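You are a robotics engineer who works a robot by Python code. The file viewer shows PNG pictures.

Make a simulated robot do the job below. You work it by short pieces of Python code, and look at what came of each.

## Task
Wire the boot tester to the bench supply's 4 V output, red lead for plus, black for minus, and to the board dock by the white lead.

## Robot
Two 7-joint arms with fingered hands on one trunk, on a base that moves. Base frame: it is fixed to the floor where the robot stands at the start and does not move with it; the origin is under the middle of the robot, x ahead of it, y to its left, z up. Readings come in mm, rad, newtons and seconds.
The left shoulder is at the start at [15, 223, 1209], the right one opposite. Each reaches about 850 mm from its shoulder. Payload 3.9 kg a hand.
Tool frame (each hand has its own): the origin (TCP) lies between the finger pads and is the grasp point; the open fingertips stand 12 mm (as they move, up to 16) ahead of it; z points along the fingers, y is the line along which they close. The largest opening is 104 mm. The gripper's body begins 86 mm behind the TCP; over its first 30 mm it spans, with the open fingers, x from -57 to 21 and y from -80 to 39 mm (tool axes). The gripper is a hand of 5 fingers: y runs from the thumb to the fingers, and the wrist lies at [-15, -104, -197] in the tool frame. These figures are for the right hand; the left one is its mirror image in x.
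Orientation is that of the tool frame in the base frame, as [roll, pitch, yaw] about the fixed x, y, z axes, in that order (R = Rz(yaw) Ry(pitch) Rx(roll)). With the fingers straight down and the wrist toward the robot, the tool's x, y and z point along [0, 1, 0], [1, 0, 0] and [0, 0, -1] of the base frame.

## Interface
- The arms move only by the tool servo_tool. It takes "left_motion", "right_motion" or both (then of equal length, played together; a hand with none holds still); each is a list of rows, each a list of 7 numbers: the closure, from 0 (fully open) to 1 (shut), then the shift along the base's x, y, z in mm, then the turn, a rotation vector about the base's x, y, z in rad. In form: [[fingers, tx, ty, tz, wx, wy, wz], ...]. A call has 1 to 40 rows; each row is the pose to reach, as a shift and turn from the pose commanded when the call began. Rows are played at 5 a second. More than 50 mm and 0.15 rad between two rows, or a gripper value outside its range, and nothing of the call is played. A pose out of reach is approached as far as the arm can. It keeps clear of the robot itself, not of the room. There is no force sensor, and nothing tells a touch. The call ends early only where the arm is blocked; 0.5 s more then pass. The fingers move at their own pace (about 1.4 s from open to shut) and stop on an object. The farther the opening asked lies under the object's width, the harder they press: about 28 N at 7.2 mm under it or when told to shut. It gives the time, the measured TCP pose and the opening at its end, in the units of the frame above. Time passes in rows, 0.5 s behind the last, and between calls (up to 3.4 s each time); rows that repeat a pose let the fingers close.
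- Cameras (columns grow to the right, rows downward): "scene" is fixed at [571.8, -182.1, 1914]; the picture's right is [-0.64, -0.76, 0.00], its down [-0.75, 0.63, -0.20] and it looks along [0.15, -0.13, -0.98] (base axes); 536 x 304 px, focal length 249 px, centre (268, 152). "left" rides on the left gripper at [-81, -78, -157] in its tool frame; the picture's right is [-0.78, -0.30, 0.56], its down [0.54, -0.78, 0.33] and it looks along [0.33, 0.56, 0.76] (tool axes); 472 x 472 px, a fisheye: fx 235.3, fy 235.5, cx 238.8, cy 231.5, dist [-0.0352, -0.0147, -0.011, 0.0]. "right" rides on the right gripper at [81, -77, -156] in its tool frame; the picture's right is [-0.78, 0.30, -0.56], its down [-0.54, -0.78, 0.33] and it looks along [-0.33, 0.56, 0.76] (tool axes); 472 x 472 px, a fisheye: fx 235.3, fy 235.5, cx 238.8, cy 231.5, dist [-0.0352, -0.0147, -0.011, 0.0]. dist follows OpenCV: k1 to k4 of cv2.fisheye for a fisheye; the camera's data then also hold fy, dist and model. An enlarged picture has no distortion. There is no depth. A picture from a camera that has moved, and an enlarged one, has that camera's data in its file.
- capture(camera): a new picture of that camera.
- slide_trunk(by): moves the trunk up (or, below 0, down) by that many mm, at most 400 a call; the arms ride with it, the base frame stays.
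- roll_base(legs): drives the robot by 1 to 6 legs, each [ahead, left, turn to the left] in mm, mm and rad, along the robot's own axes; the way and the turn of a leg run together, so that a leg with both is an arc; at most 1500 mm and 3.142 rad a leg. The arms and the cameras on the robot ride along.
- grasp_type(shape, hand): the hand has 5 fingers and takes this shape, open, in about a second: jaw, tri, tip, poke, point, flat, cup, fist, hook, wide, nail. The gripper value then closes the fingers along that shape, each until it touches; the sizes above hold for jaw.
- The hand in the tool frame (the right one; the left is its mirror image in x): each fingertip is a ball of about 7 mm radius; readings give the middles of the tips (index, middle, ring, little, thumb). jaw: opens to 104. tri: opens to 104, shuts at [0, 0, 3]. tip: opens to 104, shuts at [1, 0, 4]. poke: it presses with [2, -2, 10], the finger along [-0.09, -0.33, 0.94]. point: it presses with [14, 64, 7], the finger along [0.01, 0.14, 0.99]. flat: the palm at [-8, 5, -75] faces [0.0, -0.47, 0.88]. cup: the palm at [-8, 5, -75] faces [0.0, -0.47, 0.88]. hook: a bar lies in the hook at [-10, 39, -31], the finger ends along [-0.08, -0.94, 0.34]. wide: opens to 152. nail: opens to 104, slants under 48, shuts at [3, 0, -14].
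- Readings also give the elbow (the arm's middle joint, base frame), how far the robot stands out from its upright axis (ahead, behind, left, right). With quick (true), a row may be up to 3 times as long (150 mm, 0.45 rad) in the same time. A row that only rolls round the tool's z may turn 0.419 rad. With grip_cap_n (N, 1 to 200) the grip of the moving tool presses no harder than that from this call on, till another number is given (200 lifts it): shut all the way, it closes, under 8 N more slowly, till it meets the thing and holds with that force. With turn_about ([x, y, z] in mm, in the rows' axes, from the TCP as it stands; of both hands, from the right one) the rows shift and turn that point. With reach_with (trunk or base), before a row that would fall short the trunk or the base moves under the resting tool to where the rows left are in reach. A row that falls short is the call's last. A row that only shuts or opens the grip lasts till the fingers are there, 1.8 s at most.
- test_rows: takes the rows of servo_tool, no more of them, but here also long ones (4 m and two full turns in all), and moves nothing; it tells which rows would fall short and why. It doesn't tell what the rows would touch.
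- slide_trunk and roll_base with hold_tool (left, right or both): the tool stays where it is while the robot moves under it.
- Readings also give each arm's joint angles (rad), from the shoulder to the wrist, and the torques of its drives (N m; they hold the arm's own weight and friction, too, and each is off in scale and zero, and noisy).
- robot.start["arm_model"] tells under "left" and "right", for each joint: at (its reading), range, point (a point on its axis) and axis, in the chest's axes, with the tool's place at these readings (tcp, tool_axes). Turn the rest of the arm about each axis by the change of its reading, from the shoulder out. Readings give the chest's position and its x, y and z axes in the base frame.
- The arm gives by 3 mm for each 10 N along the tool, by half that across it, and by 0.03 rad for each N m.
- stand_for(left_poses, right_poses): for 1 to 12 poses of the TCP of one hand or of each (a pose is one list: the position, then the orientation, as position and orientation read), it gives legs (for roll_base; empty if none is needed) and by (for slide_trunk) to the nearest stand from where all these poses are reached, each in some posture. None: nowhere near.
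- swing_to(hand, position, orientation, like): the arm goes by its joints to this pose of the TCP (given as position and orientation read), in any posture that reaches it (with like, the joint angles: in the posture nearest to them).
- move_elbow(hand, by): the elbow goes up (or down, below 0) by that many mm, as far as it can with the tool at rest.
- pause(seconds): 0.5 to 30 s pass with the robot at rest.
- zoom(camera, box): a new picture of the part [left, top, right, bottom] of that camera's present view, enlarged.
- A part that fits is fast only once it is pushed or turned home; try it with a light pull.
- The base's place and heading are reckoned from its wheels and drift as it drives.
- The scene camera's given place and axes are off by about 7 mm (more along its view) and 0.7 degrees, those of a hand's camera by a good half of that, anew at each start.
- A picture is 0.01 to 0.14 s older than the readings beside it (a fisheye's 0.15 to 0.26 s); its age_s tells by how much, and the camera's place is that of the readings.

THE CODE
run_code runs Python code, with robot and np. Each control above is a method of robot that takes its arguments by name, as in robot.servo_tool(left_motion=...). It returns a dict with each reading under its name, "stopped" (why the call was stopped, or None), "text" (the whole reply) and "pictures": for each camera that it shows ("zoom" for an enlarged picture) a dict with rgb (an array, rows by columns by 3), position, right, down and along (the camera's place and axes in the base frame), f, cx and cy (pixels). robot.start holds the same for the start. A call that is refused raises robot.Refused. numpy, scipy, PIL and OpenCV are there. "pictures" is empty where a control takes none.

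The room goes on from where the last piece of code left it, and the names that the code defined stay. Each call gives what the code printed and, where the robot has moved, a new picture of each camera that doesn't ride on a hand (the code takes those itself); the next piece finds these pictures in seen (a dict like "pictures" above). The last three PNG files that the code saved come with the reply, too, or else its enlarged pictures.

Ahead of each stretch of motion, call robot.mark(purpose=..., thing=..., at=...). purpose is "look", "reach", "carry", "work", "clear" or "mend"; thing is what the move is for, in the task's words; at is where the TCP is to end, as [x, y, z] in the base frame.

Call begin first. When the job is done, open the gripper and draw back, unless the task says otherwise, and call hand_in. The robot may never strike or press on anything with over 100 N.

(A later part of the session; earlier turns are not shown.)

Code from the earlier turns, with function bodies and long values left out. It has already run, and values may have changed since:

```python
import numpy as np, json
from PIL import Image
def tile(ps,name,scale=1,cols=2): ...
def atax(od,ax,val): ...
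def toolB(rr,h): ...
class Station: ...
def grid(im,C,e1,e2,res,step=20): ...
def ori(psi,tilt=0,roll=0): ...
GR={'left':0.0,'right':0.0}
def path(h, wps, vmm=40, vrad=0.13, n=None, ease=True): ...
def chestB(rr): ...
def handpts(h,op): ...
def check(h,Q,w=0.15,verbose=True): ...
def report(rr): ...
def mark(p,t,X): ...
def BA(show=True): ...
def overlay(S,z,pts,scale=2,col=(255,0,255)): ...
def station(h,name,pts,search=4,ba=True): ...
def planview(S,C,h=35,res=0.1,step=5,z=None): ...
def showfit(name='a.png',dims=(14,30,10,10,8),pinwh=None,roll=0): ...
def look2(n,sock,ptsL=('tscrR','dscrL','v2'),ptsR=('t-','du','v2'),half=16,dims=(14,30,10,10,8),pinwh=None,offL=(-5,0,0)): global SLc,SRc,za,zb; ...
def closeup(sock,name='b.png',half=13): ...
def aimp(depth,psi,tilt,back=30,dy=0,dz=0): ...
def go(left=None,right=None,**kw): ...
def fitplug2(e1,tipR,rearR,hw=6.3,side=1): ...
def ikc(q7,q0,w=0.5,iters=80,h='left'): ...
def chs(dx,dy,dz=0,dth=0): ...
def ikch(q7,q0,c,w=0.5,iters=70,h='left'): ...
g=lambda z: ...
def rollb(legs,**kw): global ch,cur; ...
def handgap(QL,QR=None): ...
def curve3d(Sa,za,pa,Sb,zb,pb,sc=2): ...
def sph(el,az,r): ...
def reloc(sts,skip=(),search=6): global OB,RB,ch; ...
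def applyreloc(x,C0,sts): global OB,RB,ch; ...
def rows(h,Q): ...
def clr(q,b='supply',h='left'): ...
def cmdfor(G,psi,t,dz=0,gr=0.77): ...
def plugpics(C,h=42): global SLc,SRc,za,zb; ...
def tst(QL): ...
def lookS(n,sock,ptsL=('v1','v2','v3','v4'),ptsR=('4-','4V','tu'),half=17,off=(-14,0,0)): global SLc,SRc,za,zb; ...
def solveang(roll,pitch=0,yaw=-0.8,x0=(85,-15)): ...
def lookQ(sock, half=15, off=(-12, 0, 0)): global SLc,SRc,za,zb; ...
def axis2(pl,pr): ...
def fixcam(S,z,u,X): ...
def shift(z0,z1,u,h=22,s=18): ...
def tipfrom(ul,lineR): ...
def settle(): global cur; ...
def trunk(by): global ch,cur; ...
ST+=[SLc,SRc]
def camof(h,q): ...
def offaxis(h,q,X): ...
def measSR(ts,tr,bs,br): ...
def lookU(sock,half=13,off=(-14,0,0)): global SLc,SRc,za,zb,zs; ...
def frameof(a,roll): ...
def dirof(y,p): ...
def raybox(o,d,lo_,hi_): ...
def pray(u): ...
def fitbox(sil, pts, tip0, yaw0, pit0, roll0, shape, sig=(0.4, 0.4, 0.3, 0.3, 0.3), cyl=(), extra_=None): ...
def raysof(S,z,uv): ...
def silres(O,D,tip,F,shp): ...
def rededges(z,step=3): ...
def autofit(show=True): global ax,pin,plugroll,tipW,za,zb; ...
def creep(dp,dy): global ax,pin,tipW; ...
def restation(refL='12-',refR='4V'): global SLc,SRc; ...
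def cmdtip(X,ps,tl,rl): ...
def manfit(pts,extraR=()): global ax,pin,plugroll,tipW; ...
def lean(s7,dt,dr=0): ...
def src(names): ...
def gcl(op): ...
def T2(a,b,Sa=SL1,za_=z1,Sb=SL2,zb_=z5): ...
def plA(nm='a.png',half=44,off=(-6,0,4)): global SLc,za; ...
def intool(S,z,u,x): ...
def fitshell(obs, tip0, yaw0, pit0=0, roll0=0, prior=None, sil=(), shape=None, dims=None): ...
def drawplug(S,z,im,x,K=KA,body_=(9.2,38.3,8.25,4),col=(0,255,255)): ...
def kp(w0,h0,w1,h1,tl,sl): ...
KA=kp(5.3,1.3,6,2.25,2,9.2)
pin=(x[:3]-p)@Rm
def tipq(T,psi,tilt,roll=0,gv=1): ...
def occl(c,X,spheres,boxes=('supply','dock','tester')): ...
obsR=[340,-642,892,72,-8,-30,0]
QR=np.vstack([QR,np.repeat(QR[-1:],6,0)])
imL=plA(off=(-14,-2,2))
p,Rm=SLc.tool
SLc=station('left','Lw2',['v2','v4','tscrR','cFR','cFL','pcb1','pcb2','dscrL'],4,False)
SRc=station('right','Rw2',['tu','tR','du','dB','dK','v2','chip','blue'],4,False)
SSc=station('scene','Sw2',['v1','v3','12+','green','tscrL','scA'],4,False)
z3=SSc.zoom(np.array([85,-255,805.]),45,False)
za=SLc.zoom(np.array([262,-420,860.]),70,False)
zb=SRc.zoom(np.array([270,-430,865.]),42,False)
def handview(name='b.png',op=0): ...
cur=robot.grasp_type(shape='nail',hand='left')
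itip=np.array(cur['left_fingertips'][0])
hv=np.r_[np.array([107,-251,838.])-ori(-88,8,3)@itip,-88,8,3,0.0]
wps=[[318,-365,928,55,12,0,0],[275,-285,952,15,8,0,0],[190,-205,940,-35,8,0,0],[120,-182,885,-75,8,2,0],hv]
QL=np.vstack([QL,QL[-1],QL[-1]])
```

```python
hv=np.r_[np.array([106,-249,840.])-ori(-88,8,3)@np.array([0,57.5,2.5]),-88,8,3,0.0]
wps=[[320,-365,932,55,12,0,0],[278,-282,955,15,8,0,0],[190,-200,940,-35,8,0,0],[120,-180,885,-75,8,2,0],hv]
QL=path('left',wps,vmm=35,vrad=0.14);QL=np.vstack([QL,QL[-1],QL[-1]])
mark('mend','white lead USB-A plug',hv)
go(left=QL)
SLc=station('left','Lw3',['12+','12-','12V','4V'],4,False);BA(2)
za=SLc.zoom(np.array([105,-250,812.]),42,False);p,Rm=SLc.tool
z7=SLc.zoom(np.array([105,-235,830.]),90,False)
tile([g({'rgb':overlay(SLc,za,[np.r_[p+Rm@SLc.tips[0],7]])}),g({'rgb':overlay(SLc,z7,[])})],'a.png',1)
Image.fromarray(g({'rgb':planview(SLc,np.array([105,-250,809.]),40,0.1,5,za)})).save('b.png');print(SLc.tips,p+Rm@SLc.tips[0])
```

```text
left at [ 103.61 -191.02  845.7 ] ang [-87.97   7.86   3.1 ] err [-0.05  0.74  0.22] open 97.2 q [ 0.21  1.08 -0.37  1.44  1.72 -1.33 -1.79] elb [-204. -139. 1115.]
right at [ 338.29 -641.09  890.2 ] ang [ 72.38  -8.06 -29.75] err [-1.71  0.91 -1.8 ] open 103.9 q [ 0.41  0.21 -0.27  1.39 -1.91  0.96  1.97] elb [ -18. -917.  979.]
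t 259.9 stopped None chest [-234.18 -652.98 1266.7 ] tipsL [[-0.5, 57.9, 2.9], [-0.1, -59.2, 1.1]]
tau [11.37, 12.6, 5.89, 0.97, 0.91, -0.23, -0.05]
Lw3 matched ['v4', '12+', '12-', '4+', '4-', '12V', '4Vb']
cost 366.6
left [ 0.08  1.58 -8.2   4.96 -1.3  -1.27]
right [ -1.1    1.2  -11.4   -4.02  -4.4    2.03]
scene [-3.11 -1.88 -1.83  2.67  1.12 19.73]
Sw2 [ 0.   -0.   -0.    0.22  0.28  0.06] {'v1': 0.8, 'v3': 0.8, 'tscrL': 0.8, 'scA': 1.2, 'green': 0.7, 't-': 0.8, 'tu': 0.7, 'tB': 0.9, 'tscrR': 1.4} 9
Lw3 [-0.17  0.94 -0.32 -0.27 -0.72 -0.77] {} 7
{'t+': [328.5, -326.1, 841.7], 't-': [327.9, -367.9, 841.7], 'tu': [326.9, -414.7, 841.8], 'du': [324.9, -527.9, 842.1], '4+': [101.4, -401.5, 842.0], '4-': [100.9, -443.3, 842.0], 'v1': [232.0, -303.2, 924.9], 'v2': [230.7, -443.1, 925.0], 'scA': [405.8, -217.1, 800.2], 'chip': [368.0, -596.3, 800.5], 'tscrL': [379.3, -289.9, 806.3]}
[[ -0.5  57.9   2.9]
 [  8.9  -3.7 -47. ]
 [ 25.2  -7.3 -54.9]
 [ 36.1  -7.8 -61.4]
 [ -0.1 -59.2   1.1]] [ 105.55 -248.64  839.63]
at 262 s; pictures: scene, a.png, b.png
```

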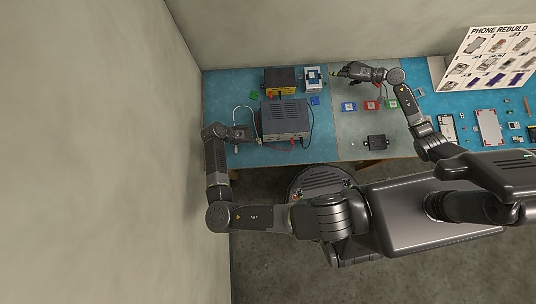

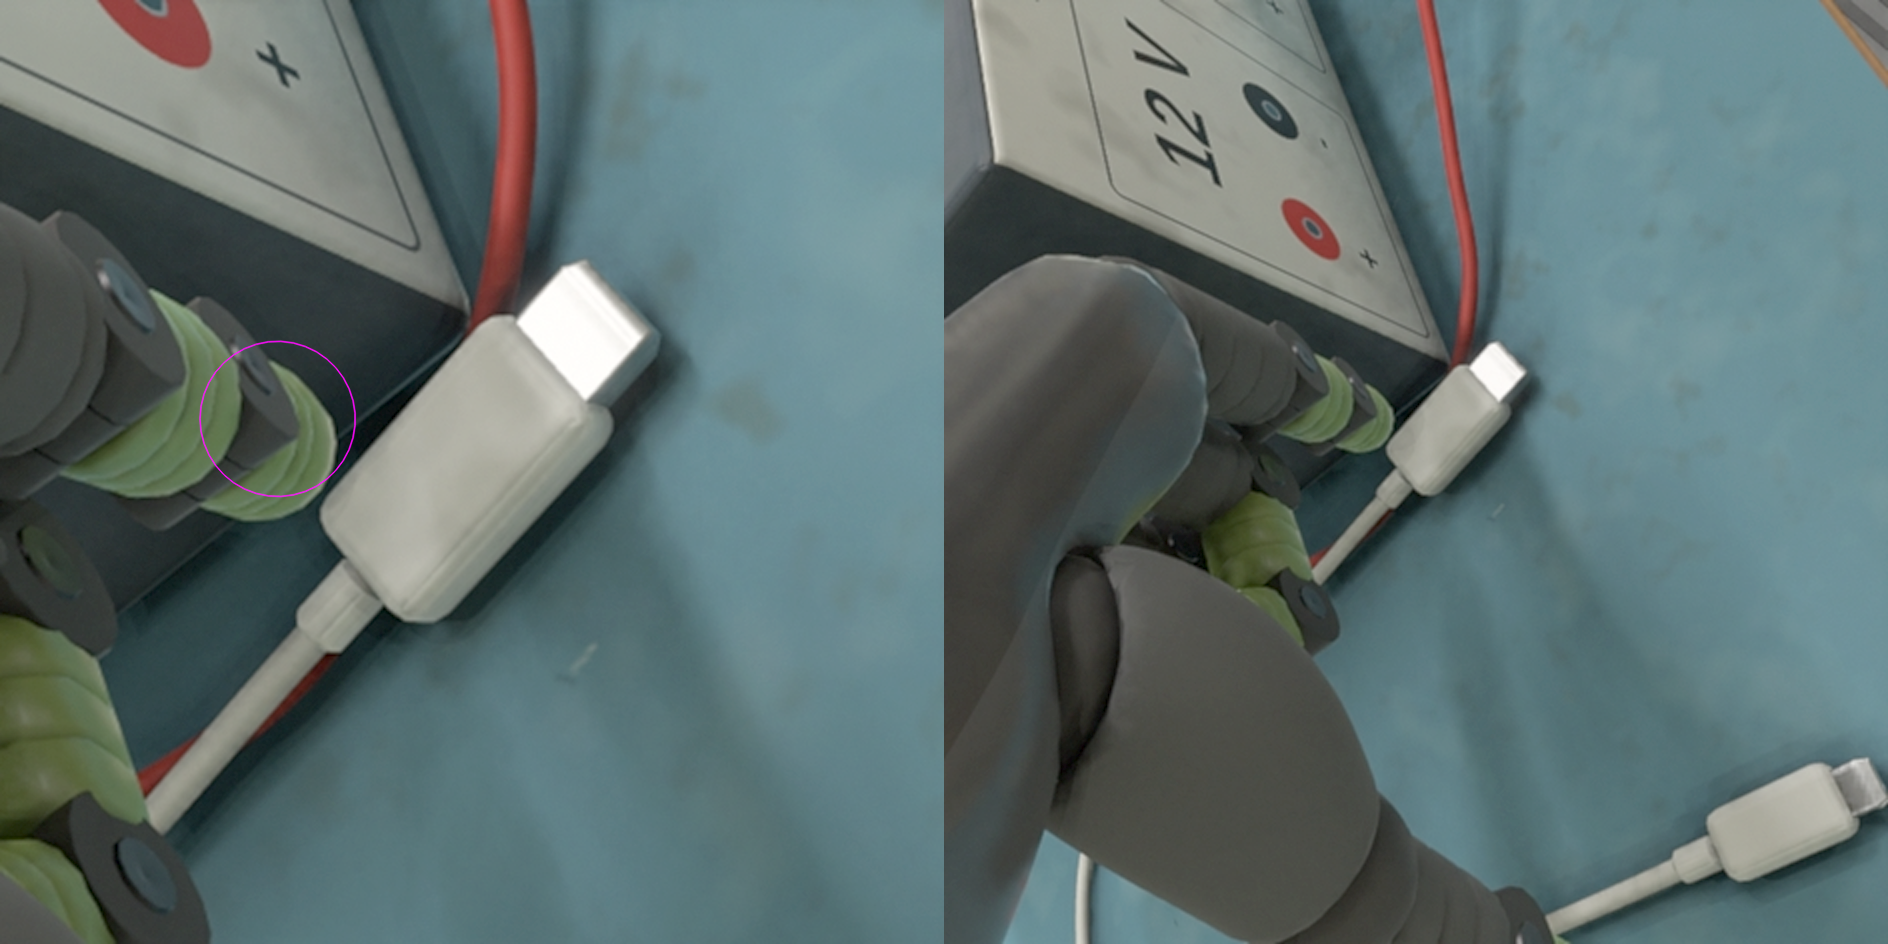

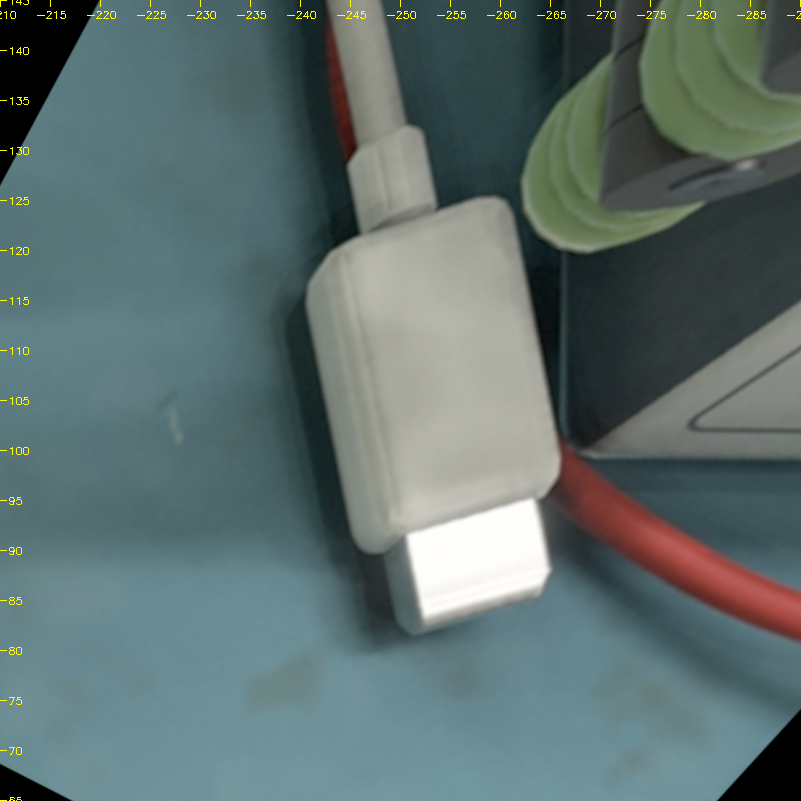

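```python
ST[:]=[S for S in ST if S.name!='Sw2'];BA(False)
named={'tipI':(586,261),'tipT':(654,331),'tapI':(563,267),'tapT':(634,349),'baseI':(515,323),'baseT':(585,401),'tipTb':(661,338),'tapTb':(657,354)}
sil=[(440,369),(390,428),(345,479),(320,518),(500,314),(560,497),(500,560),(613,425),(415,622),(360,580)]
x=fitshell([(u,KA[k]) for k,u in named.items()],[85,-258,807],193,sil=sil,shape=(9.2,38.3,8.25,4,2.0))
F=frameof(dirof(x[3],x[4]),x[5]);top=x[:3]+np.array([-25,0.5,4])@F;print('top',top,'corners z',[(x[:3]+np.array([a,b,-4])@F)[2].round(1) for a in(-10,-38) for b in(-7,7)])
```

```text
tip [  83.54 -257.65  808.72] +- [0.66 0.98 1.37] ypr [193.4  -3.2   9.4] +- [0.8 1.1 1.5] cost 9.0
top [ 107.57 -251.76  814.12] corners z [np.float64(804.2), np.float64(806.5), np.float64(805.7), np.float64(808.0)]
at 262 s; pictures: none, as the robot has not moved
```

```python
Rm=ori(-88,5,3);it=np.array([-0.5,57.9,2.9]);bias=np.array([-0.3,0.5,0.2])
P=lambda X:np.r_[np.array(X,float)-Rm@it-bias,-88,5,3,0]
QL=np.array([P(X) for X in([106.5,-252.5,829],[107,-254,821.5],[107,-254,818.2],[106.7,-251,816.8],[106,-245,815.4],[105,-237,814.9],[104,-228,814.9],[103,-219,814.9],[102.3,-212,814.9],[102,-209,814.9],[102,-209,819],[102,-209,824],[102,-209,824])])
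print([clr(q) for q in QL[:4]],tst(QL))
mark('mend','white lead USB-A plug',QL[-1])
go(left=QL)
SLc=Station('left',cur,'x');p,Rm=SLc.tool
za=SLc.zoom(np.array([100,-220,812.]),52,False);z7=SLc.zoom(np.array([105,-200,830.]),110,False)
tile([g({'rgb':overlay(SLc,za,[np.r_[p+Rm@SLc.tips[0],7]])}),g({'rgb':overlay(SLc,z7,[])})],'a.png',1)
Image.fromarray(g({'rgb':planview(SLc,np.array([103,-220,809.]),40,0.1,5,za)})).save('b.png');print(SLc.tips,p+Rm@SLc.tips[0])
```

```text
[' 12 itip  ', ' 11 itip  ', ' 11 itip  ', ' 14 itip  '] every row is in reach
left at [ 100.6  -152.32  830.6 ] ang [-87.98   5.11   2.83] err [ 0.07 -0.46  0.84] open 97.2 q [ 0.3   1.04 -0.4   1.22  1.71 -1.44 -1.91] elb [-186. -142. 1106.]
right at [ 338.35 -641.17  890.1 ] ang [ 72.32  -8.06 -29.75] err [-1.65  0.83 -1.9 ] open 103.9 q [ 0.41  0.21 -0.27  1.39 -1.91  0.96  1.97] elb [ -18. -917.  979.]
t 266.9 stopped None chest [-234.1  -652.92 1266.7 ] tipsL [[-0.1, 57.7, 2.2], [-0.1, -59.2, 1.1]]
tau [10.78, 13.25, 5.61, 0.53, 1.07, -0.47, -0.1]
[[ -0.1  57.7   2.2]
 [  8.9  -3.7 -47. ]
 [ 25.2  -7.3 -54.9]
 [ 36.1  -7.8 -61.4]
 [ -0.1 -59.2   1.1]] [ 102.73 -209.8   825.55]
at 267 s; pictures: scene, a.png, b.png
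```

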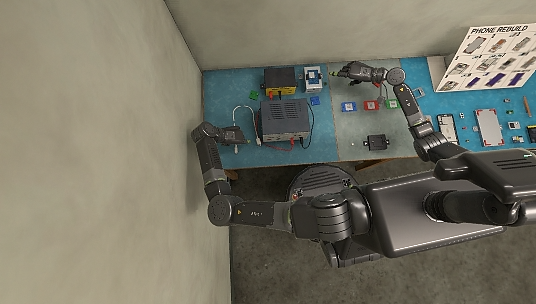

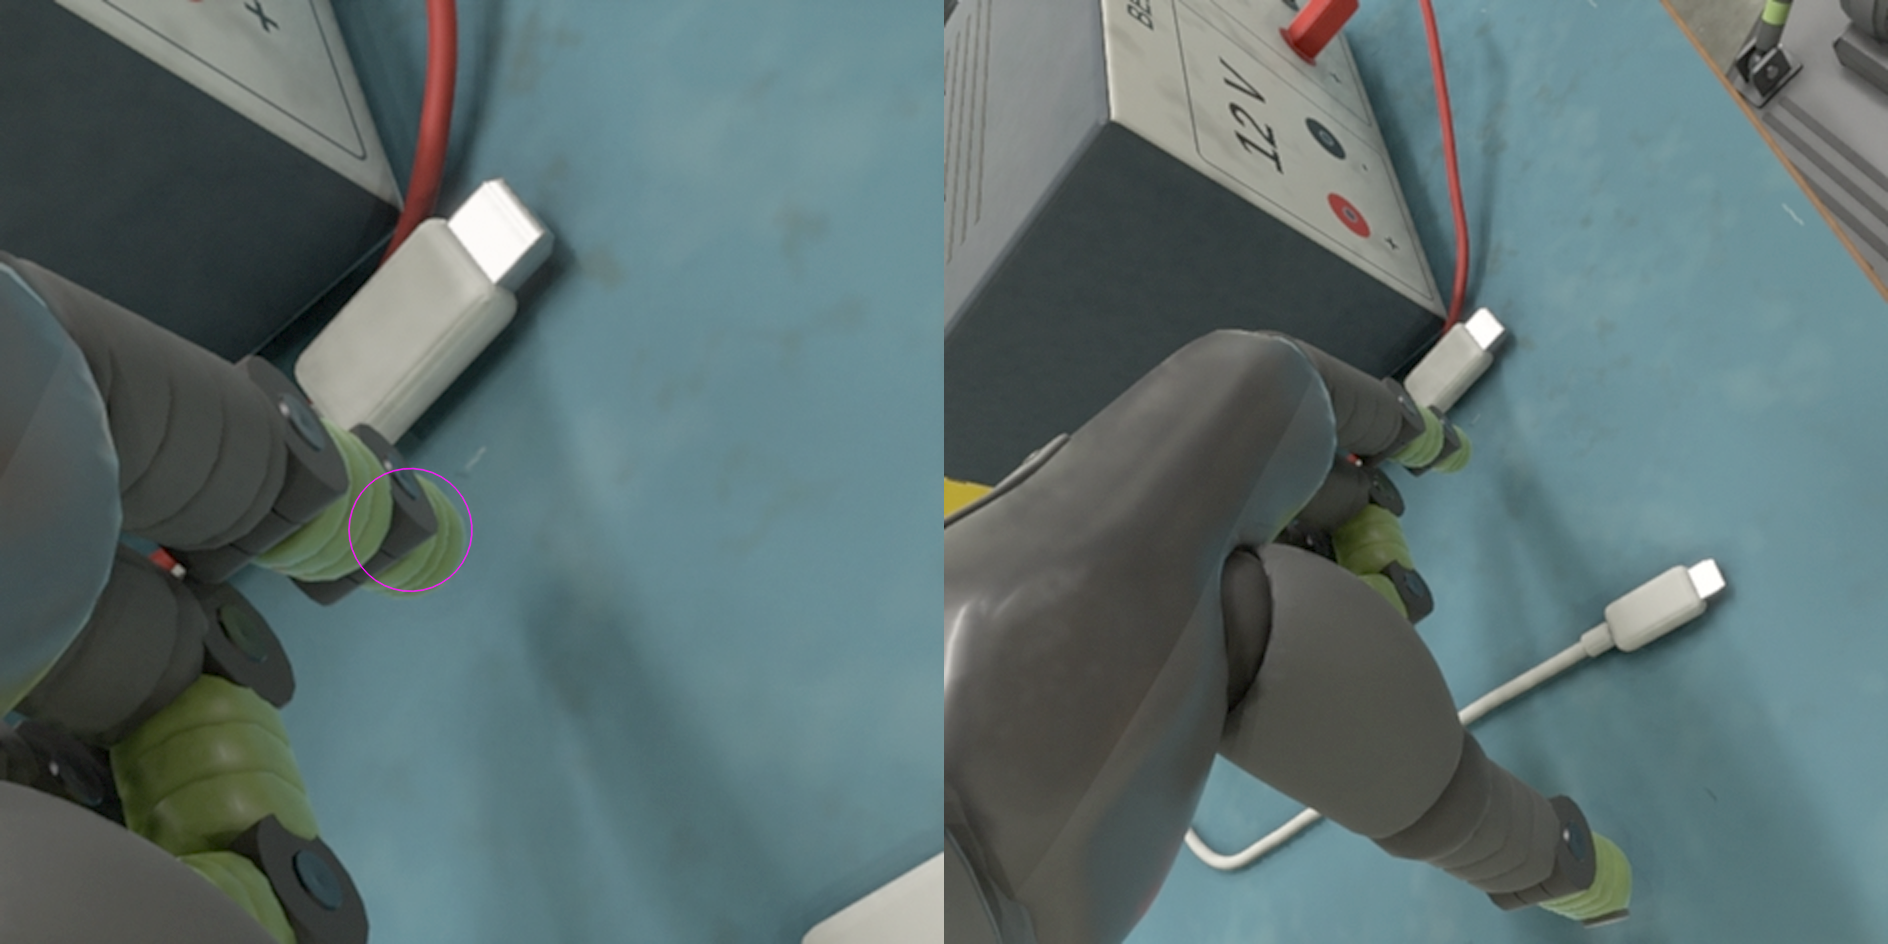

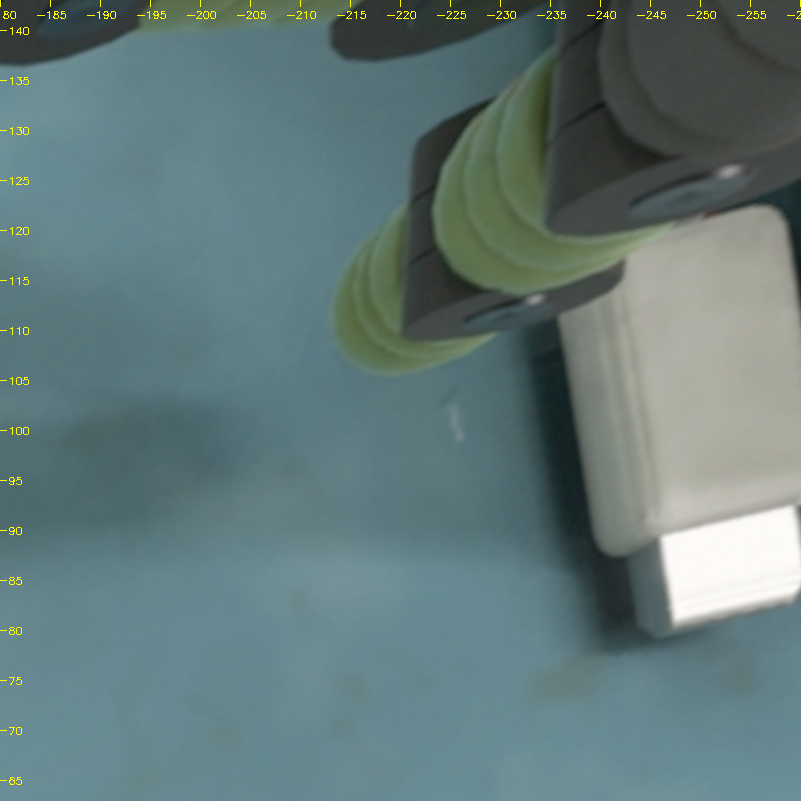

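```python
SLc=station('left','Lw4',['12+','12-','12V','4V'],4,False);BA(2)
za=SLc.zoom(np.array([103,-250,810.]),30,False)
SSc=Station('scene',cur,'sc');z3=SSc.zoom(np.array([100,-255,805.]),45,False)
im=g({'rgb':overlay(SLc,za,[])})
tile([im,g({'rgb':planview(SSc,np.array([105,-250,812.]),47,0.1,5,z3)})],'a.png',1)
p,Rm=SLc.tool
zi=SLc.zoom(p+Rm@[0,50,-15],45,False)
# index finger seen in the plane x=0 of the tool
Image.fromarray(g({'rgb':grid(SLc.rect(p+Rm@[-4,45,-20],Rm[:,1],Rm[:,2],40,40,0.1,zi),np.array([-4,45,-20.]),np.array([0,1,0]),np.array([0,0,1]),0.1,5)})).save('b.png')
```

```text
Lw4 matched ['v4', '12+', '12-', '12V']
cost 332.6
left [-0.04  1.61 -8.19  4.91 -1.29 -1.5 ]
right [ -1.15   1.18 -11.46  -3.93  -4.36   1.97]
scene [-3.88 -1.47 -2.75  2.4   1.42 19.11]
Lw3 [-0.04  0.83 -0.36 -0.12 -0.61 -0.69] {} 7
Lw4 [-0.64  0.46  0.09 -0.72 -0.76 -0.71] {} 4
{'t+': [328.5, -326.0, 841.7], 't-': [327.8, -367.9, 841.8], 'tu': [326.8, -414.7, 841.9], 'du': [324.8, -527.9, 842.1], '4+': [101.3, -401.5, 842.0], '4-': [100.9, -443.3, 842.0], 'v1': [231.9, -303.2, 924.9], 'v2': [230.5, -443.1, 925.0], 'scA': [405.7, -217.0, 800.2], 'chip': [368.0, -596.3, 800.5], 'tscrL': [379.2, -289.8, 806.4]}
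at 272 s; pictures: a.png, b.png
```

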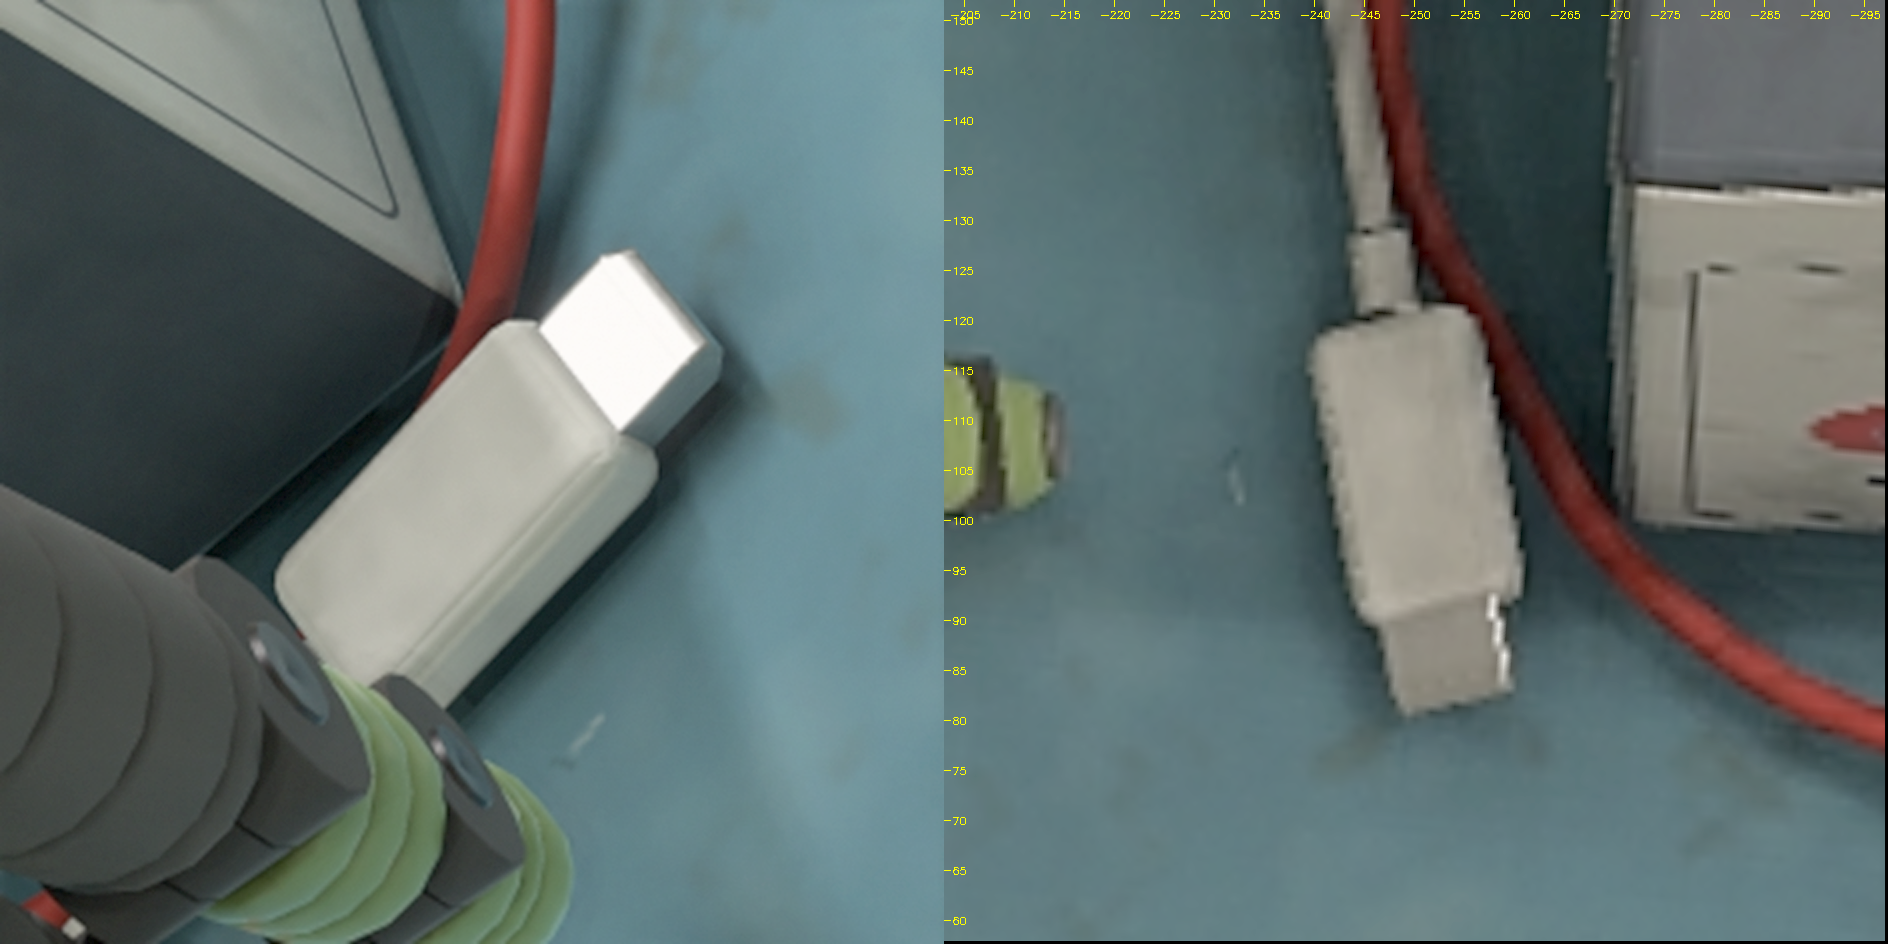

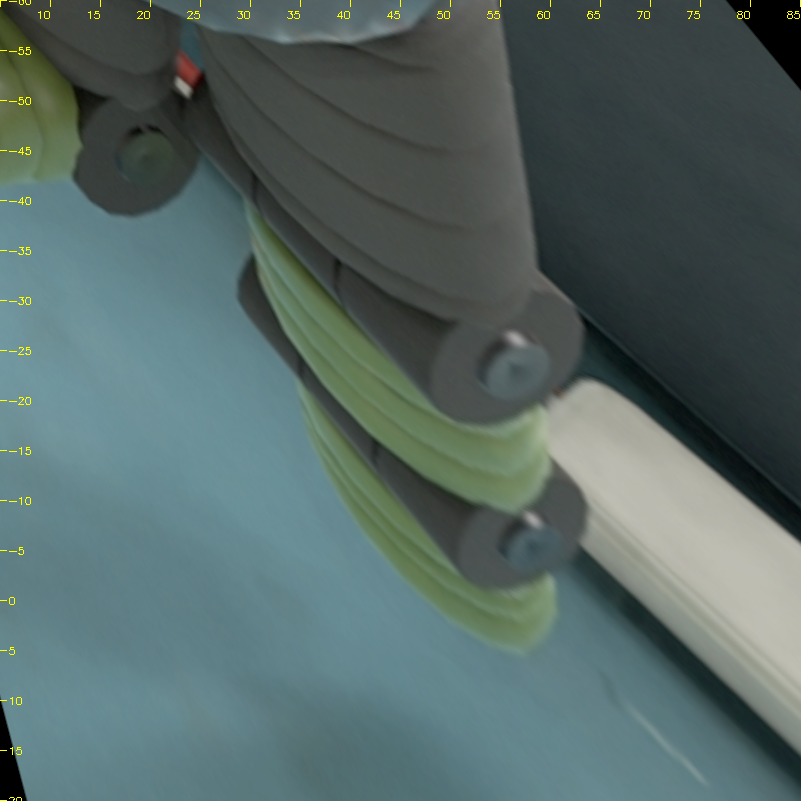

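```python
named={'tipI':(629,250),'tipT':(706,341),'tapI':(602,257),'tapT':(683,362),'baseI':(538,328),'baseT':(619,431),'baseTb':(655,447),'tipTb':(721,350),'tapTb':(720,377)}
sil=[(450,376),(380,454),(320,520),(275,575),(515,320),(600,549),(500,653),(658,470)]
x=fitshell([(u,KA[k]) for k,u in named.items()],[83,-255,806],192,sil=sil,shape=(9.2,38.3,8.25,4,2.0))
x=fitshell([(u,KA[k]) for k,u in named.items()],[83,-255,806],192,sil=sil,shape=(9.2,38.3,8.25,4,2.0),prior=lambda x,F:[(min((x[:3]+np.array([a,b,-4])@F)[2] for a in(-11,-36) for b in(-6.5,6.5))-801.3)/0.3])
F=frameof(dirof(x[3],x[4]),x[5])
for s in(-15,-25,-33):print(x[:3]+np.array([s,6.25,2])@F)
print('supply side',atax(SLc.ray(za,300/2,467/2),2,801.3),atax(SLc.ray(za,440/2,350/2),2,801.3),'scratch',atax(SLc.ray(za,587/2,733/2),2,801.3))
```

```text
tip [  83.18 -254.03  807.7 ] +- [0.85 1.7  1.78] ypr [190.9  -1.5  10. ] +- [0.9 0.9 1.5] cost 7.6
tip [  83.91 -255.51  806.15] +- [0.19 0.35 0.38] ypr [191.1  -1.8  10.8] +- [0.8 0.9 1.2] cost 8.1
[  99.64 -258.29  809.75]
[ 109.45 -256.37  810.06]
[ 117.3  -254.82  810.31]
supply side [ 123.28 -273.08  801.3 ] [ 107.04 -272.67  801.3 ] scratch [ 106.53 -232.16  801.3 ]
at 272 s; pictures: none, as the robot has not moved
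```

```python
Rm=ori(-88,5,2);it=np.array([-0.3,57.7,2.6]);bias=np.array([0,0.3,0.3])
P=lambda X:np.r_[np.array(X,float)-Rm@it-bias,-88,5,2,0]
QL=np.array([P(X) for X in([104,-228,829],[106.5,-249,829],[107.5,-260,826],[108,-263.5,820.5],[108,-263.8,815.5],[108,-263,813.8],[108,-259,812.7],[107.7,-253,810.5],[107.3,-245,809.6],[107,-236,809.6],[106.5,-227,809.6],[106,-220,809.6],[106,-217,809.6],[106,-218.5,815],[106,-218.5,822],[106,-218.5,822])])
print([clr(q) for q in QL[:7]],tst(QL))
mark('mend','white lead USB-A plug',QL[-1])
go(left=QL)
SLc=Station('left',cur,'x');p,Rm=SLc.tool
za=SLc.zoom(np.array([100,-210,808.]),42,False);z7=SLc.zoom(np.array([105,-200,830.]),110,False)
tile([g({'rgb':overlay(SLc,za,[])}),g({'rgb':overlay(SLc,z7,[])})],'a.png',1)
Image.fromarray(g({'rgb':planview(SLc,np.array([103,-210,809.]),40,0.1,5,za)})).save('b.png');print(SLc.tips,p+Rm@SLc.tips[0])
```

```text
[' 37 itip  ', ' 16 itip  ', '  5 itip  ', '  1 itip  ', '  1 itip  ', '  2 itip  ', '  6 itip  '] every row is in reach
left at [ 104.42 -161.18  827.1 ] ang [-88.     4.99   1.97] err [0.36 0.08 0.77] open 97.2 q [ 0.31  1.03 -0.42  1.22  1.72 -1.43 -1.9 ] elb [-184. -147. 1105.]
right at [ 338.79 -641.1   889.9 ] ang [ 72.45  -8.06 -29.81] err [-1.21  0.9  -2.1 ] open 103.9 q [ 0.41  0.21 -0.27  1.39 -1.91  0.96  1.98] elb [ -17. -917.  979.]
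t 277.7 stopped None chest [-233.37 -653.75 1265.9 ] tipsL [[-0.1, 57.7, 2.2], [-0.1, -59.2, 1.1]]
tau [12.5, 12.78, 5.48, 0.28, 1.08, -0.46, -0.12]
[[ -0.1  57.7   2.2]
 [  8.9  -3.7 -47. ]
 [ 25.2  -7.3 -54.9]
 [ 36.1  -7.8 -61.4]
 [ -0.1 -59.2   1.1]] [ 106.52 -218.74  822.91]
at 278 s; pictures: scene, a.png, b.png
```

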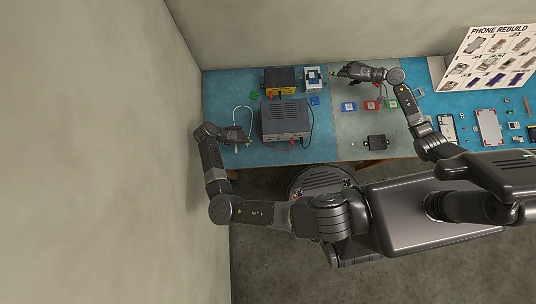

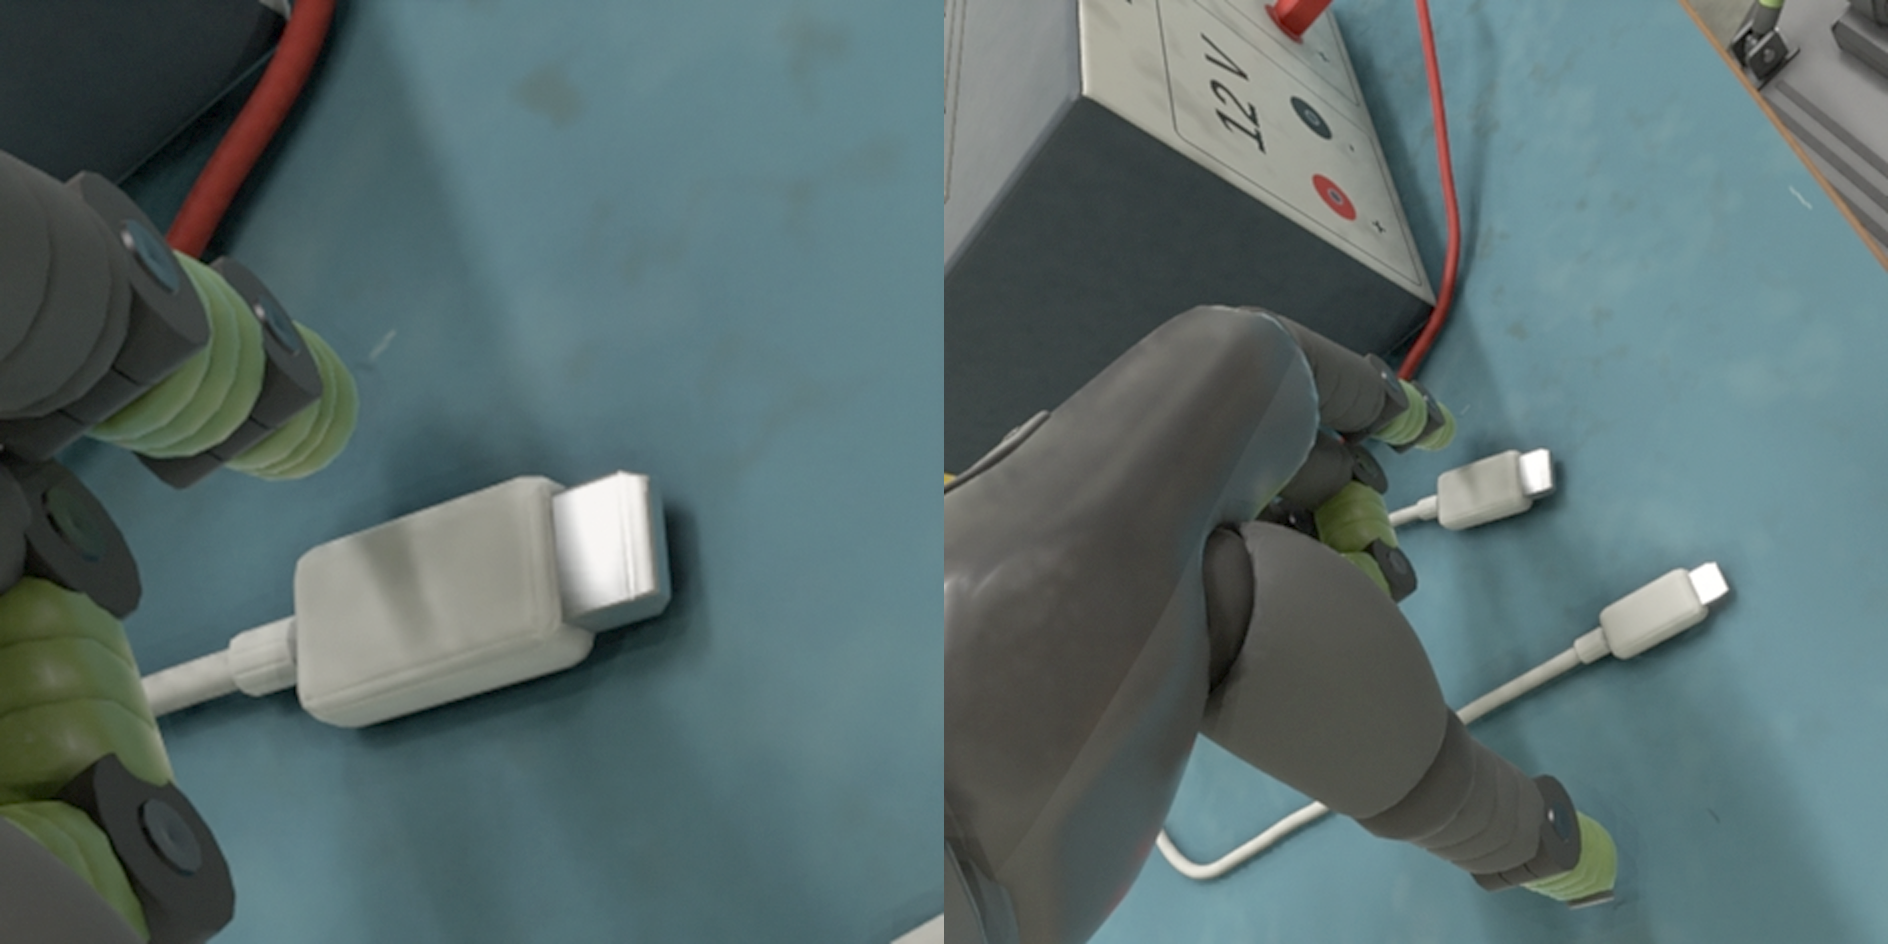

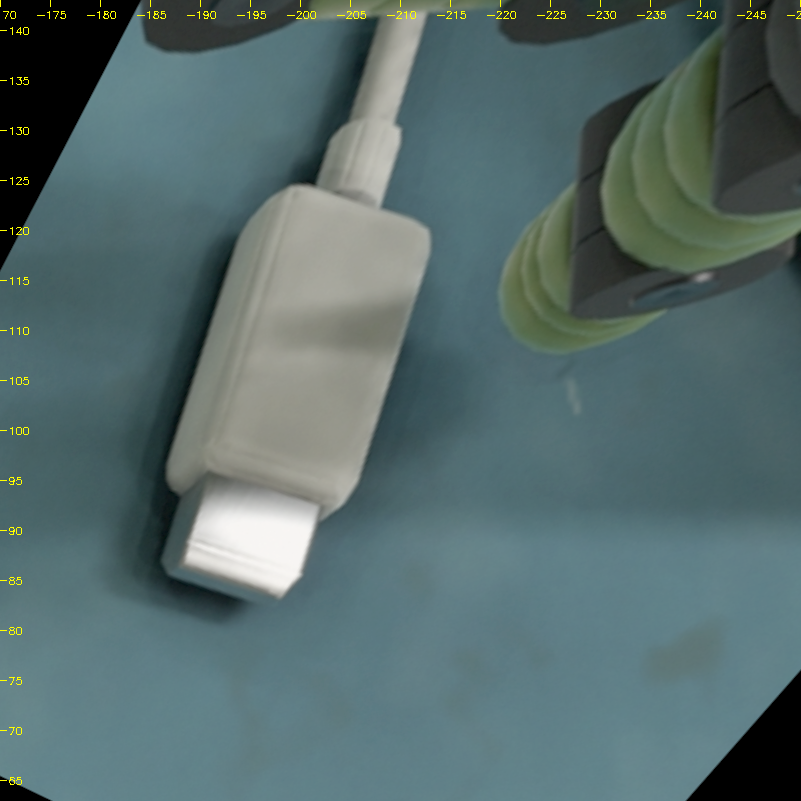

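```python
named={'tipI':(647,476),'tipT':(655,590),'tapI':(619,470),'tapT':(628,599),'baseI':(551,495),'baseT':(561,621),'baseTb':(594,633),'tipTb':(671,598),'tapTb':(662,613)}
sil=[(350,534),(420,510),(490,486),(530,475),(420,710),(480,693),(550,673),(294,580),(297,680),(591,645)]
x=fitshell([(u,KA[k]) for k,u in named.items()],[86,-194,805.4],163,sil=sil,shape=(9.2,38.3,8.25,4,2.0),prior=lambda x,F:[((x[:3]-24*F[0])[2]-805.3)/0.3])
xA=x.copy();F=frameof(dirof(x[3],x[4]),x[5]);dA=17.0
Pn=x[:3]-(9.2+dA)*F[0];psi=np.degrees(x[3])+90-360;print(Pn,psi)
hv=np.r_[Pn[0],Pn[1],823,psi,2,0,0.745]
QL=path('left',[hv],vmm=20,n=7,ease=False);QL[:,6]=np.minimum(0.745,np.arange(1,8)*0.15);QL=np.vstack([QL,hv,hv])
print([clr(q) for q in QL],tst(QL))
mark('reach','white lead USB-A plug',hv)
go(left=QL)
SLc=Station('left',cur,'x');p,Rm=SLc.tool
za=SLc.zoom(p+Rm@[0,0,0],52,False);print(SLc.tips)
tile([drawplug(SLc,za,g({'rgb':overlay(SLc,za,[np.r_[p+Rm@SLc.tips[i],7] for i in(0,4)])}),xA,KA),g(SLc.base).repeat(2,0).repeat(2,1)],'a.png',1)
```

```text
tip [  86.37 -195.    804.77] +- [0.22 0.28 0.46] ypr [163.1  -1.9  -0.3] +- [0.4 0.6 1.1] cost 11.5
[ 111.42 -202.62  805.65] -106.90668978515842
[' 48 itip  ', ' 48 iDIP  ', ' 44 mPIP  ', ' 38 mPIP  ', ' 32 mPIP  ', ' 26 mPIP  ', ' 20 mPIP  ', ' 20 mPIP  ', ' 20 mPIP  '] every row is in reach
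left at [ 111.84 -201.47  824.5 ] ang [-106.75    2.18   -0.26] err [0.42 1.14 1.5 ] open 26.6 q [ 0.49  0.91 -0.55  1.16  1.62 -1.65 -2.05] elb [-143. -165. 1089.]
right at [ 338.84 -641.68  889.7 ] ang [ 72.27  -7.93 -29.82] err [-1.16  0.32 -2.3 ] open 103.9 q [ 0.41  0.21 -0.27  1.39 -1.91  0.96  1.98] elb [ -17. -917.  979.]
t 282.0 stopped None chest [-232.89 -653.89 1265.9 ] tipsL [[-2.2, 19.8, -13.9], [-2.3, -21.0, -14.5]]
tau [13.84, 11.05, 4.75, 0.52, 0.94, -0.5, -0.11]
[[ -2.2  19.8 -13.9]
 [  8.9  -3.7 -47. ]
 [ 25.2  -7.3 -54.9]
 [ 37.   -9.5 -62.2]
 [ -2.3 -21.  -14.5]]
at 282 s; pictures: scene, a.png
```

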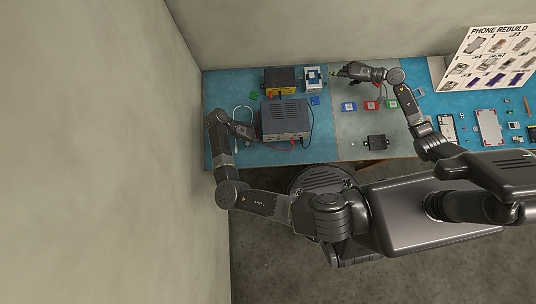

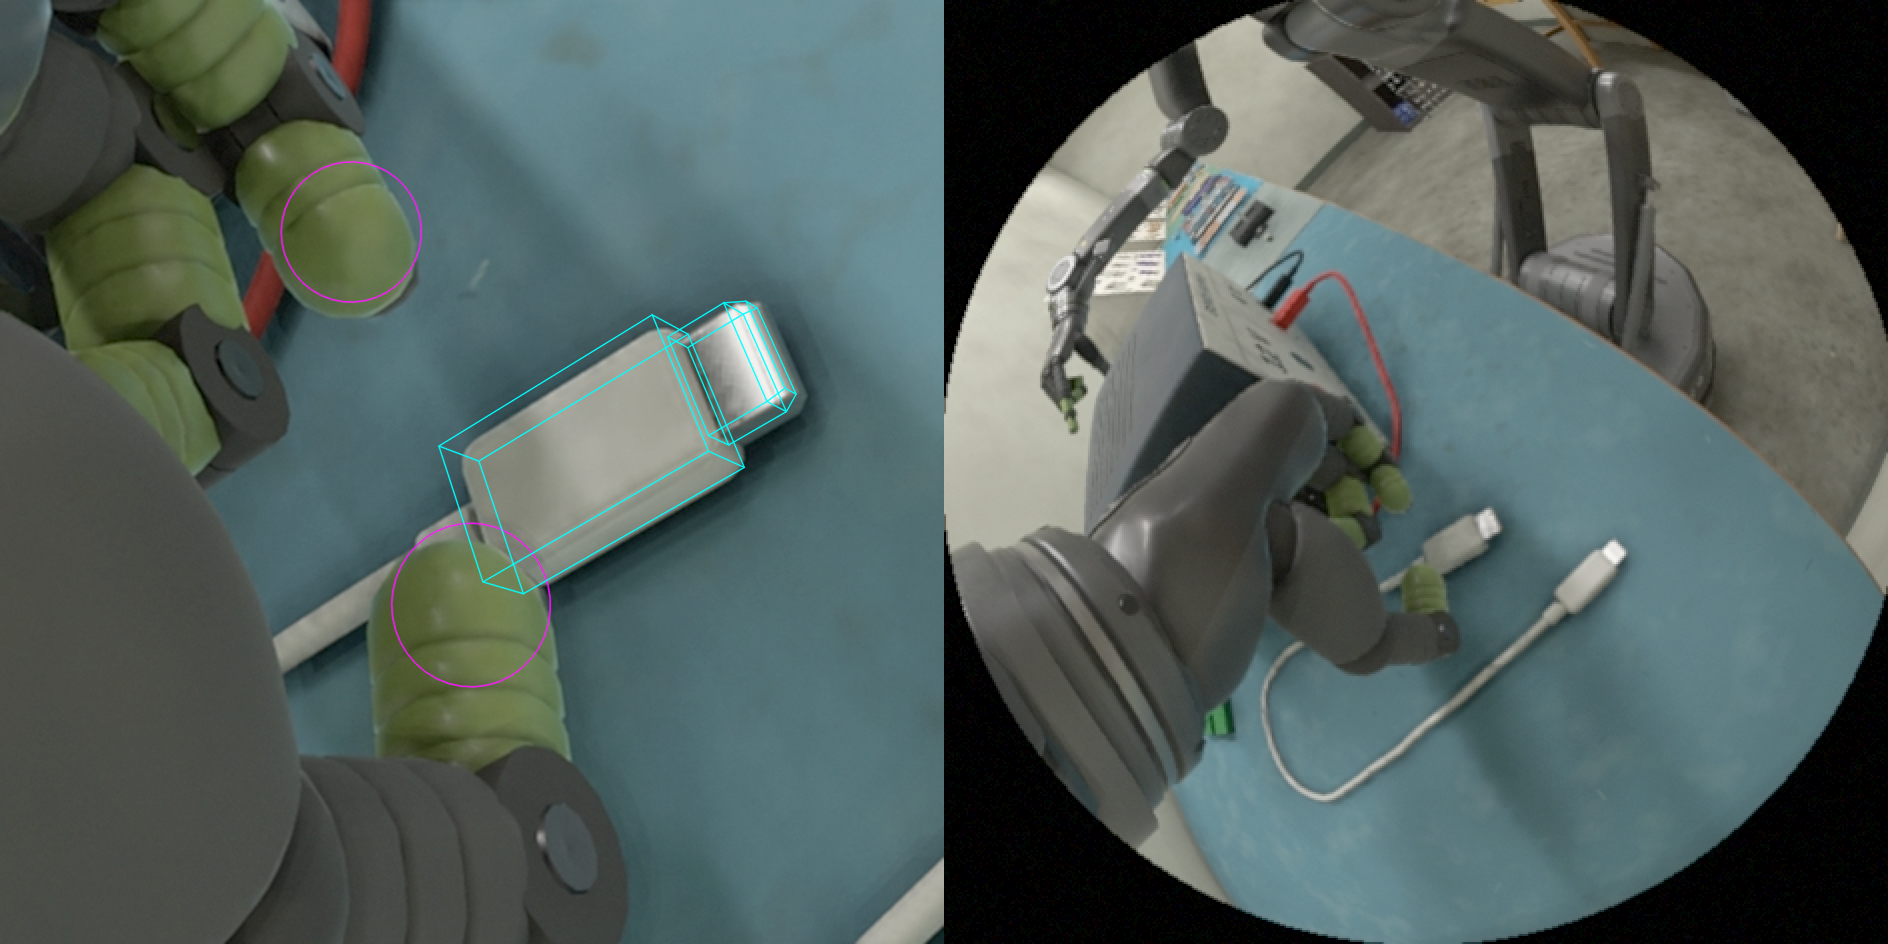

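```python
mid=np.array([-2.2,-0.6,-14.2]);Rm=ori(psi,1,0)
T=np.r_[Pn[0]-0.4,Pn[1]+0.4,801.3+6.3]-Rm@mid-[0.4,1.1,1.5];print(T)
pk=np.r_[T,psi,1,0,0.745]
QL=np.array([np.r_[T[:2],z,psi,1,0,0.745] for z in(813,803,796,T[2],T[2],T[2])])
mark('reach','white lead USB-A plug',pk)
go(left=QL)
SLc=Station('left',cur,'x');p,Rm=SLc.tool
za=SLc.zoom(p+Rm@[-8,0,-10],46,False);print(SLc.tips,[(p+Rm@SLc.tips[i]).round(1) for i in(0,4)])
tile([drawplug(SLc,za,g({'rgb':overlay(SLc,za,[np.r_[p+Rm@SLc.tips[i],7] for i in(0,4)])}),xA,KA),g({'rgb':planview(SLc,np.array([106,-202,808.]),33,0.07,5,za)})],'a.png',1)
```

```text
[ 112.79 -204.6   791.94]
left at [ 113.71 -205.19  792.9 ] ang [-107.14    1.03   -0.03] err [ 0.92 -0.58  0.96] open 27.7 q [ 0.51  0.84 -0.59  1.05  1.57 -1.63 -2.11] elb [-127. -176. 1080.]
right at [ 338.5  -642.06  889.7 ] ang [ 72.27  -7.93 -29.82] err [-1.5  -0.06 -2.3 ] open 103.9 q [ 0.41  0.21 -0.27  1.39 -1.91  0.96  1.98] elb [ -17. -917.  979.]
t 283.3 stopped None chest [-233.97 -653.95 1265.8 ] tipsL [[-2.2, 19.8, -13.9], [-2.3, -21.0, -14.5]]
tau [13.97, 9.8, 3.93, 0.42, 0.36, -0.18, -0.13]
[[ -2.2  19.8 -13.9]
 [  8.9  -3.7 -47. ]
 [ 24.5  -7.9 -56.2]
 [ 37.   -9.5 -62.2]
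 [ -2.3 -21.  -14.5]] [array([ 105.5, -223.4,  806.8]), array([ 117.5, -184.4,  807.3])]
at 283 s; pictures: scene, a.png
```

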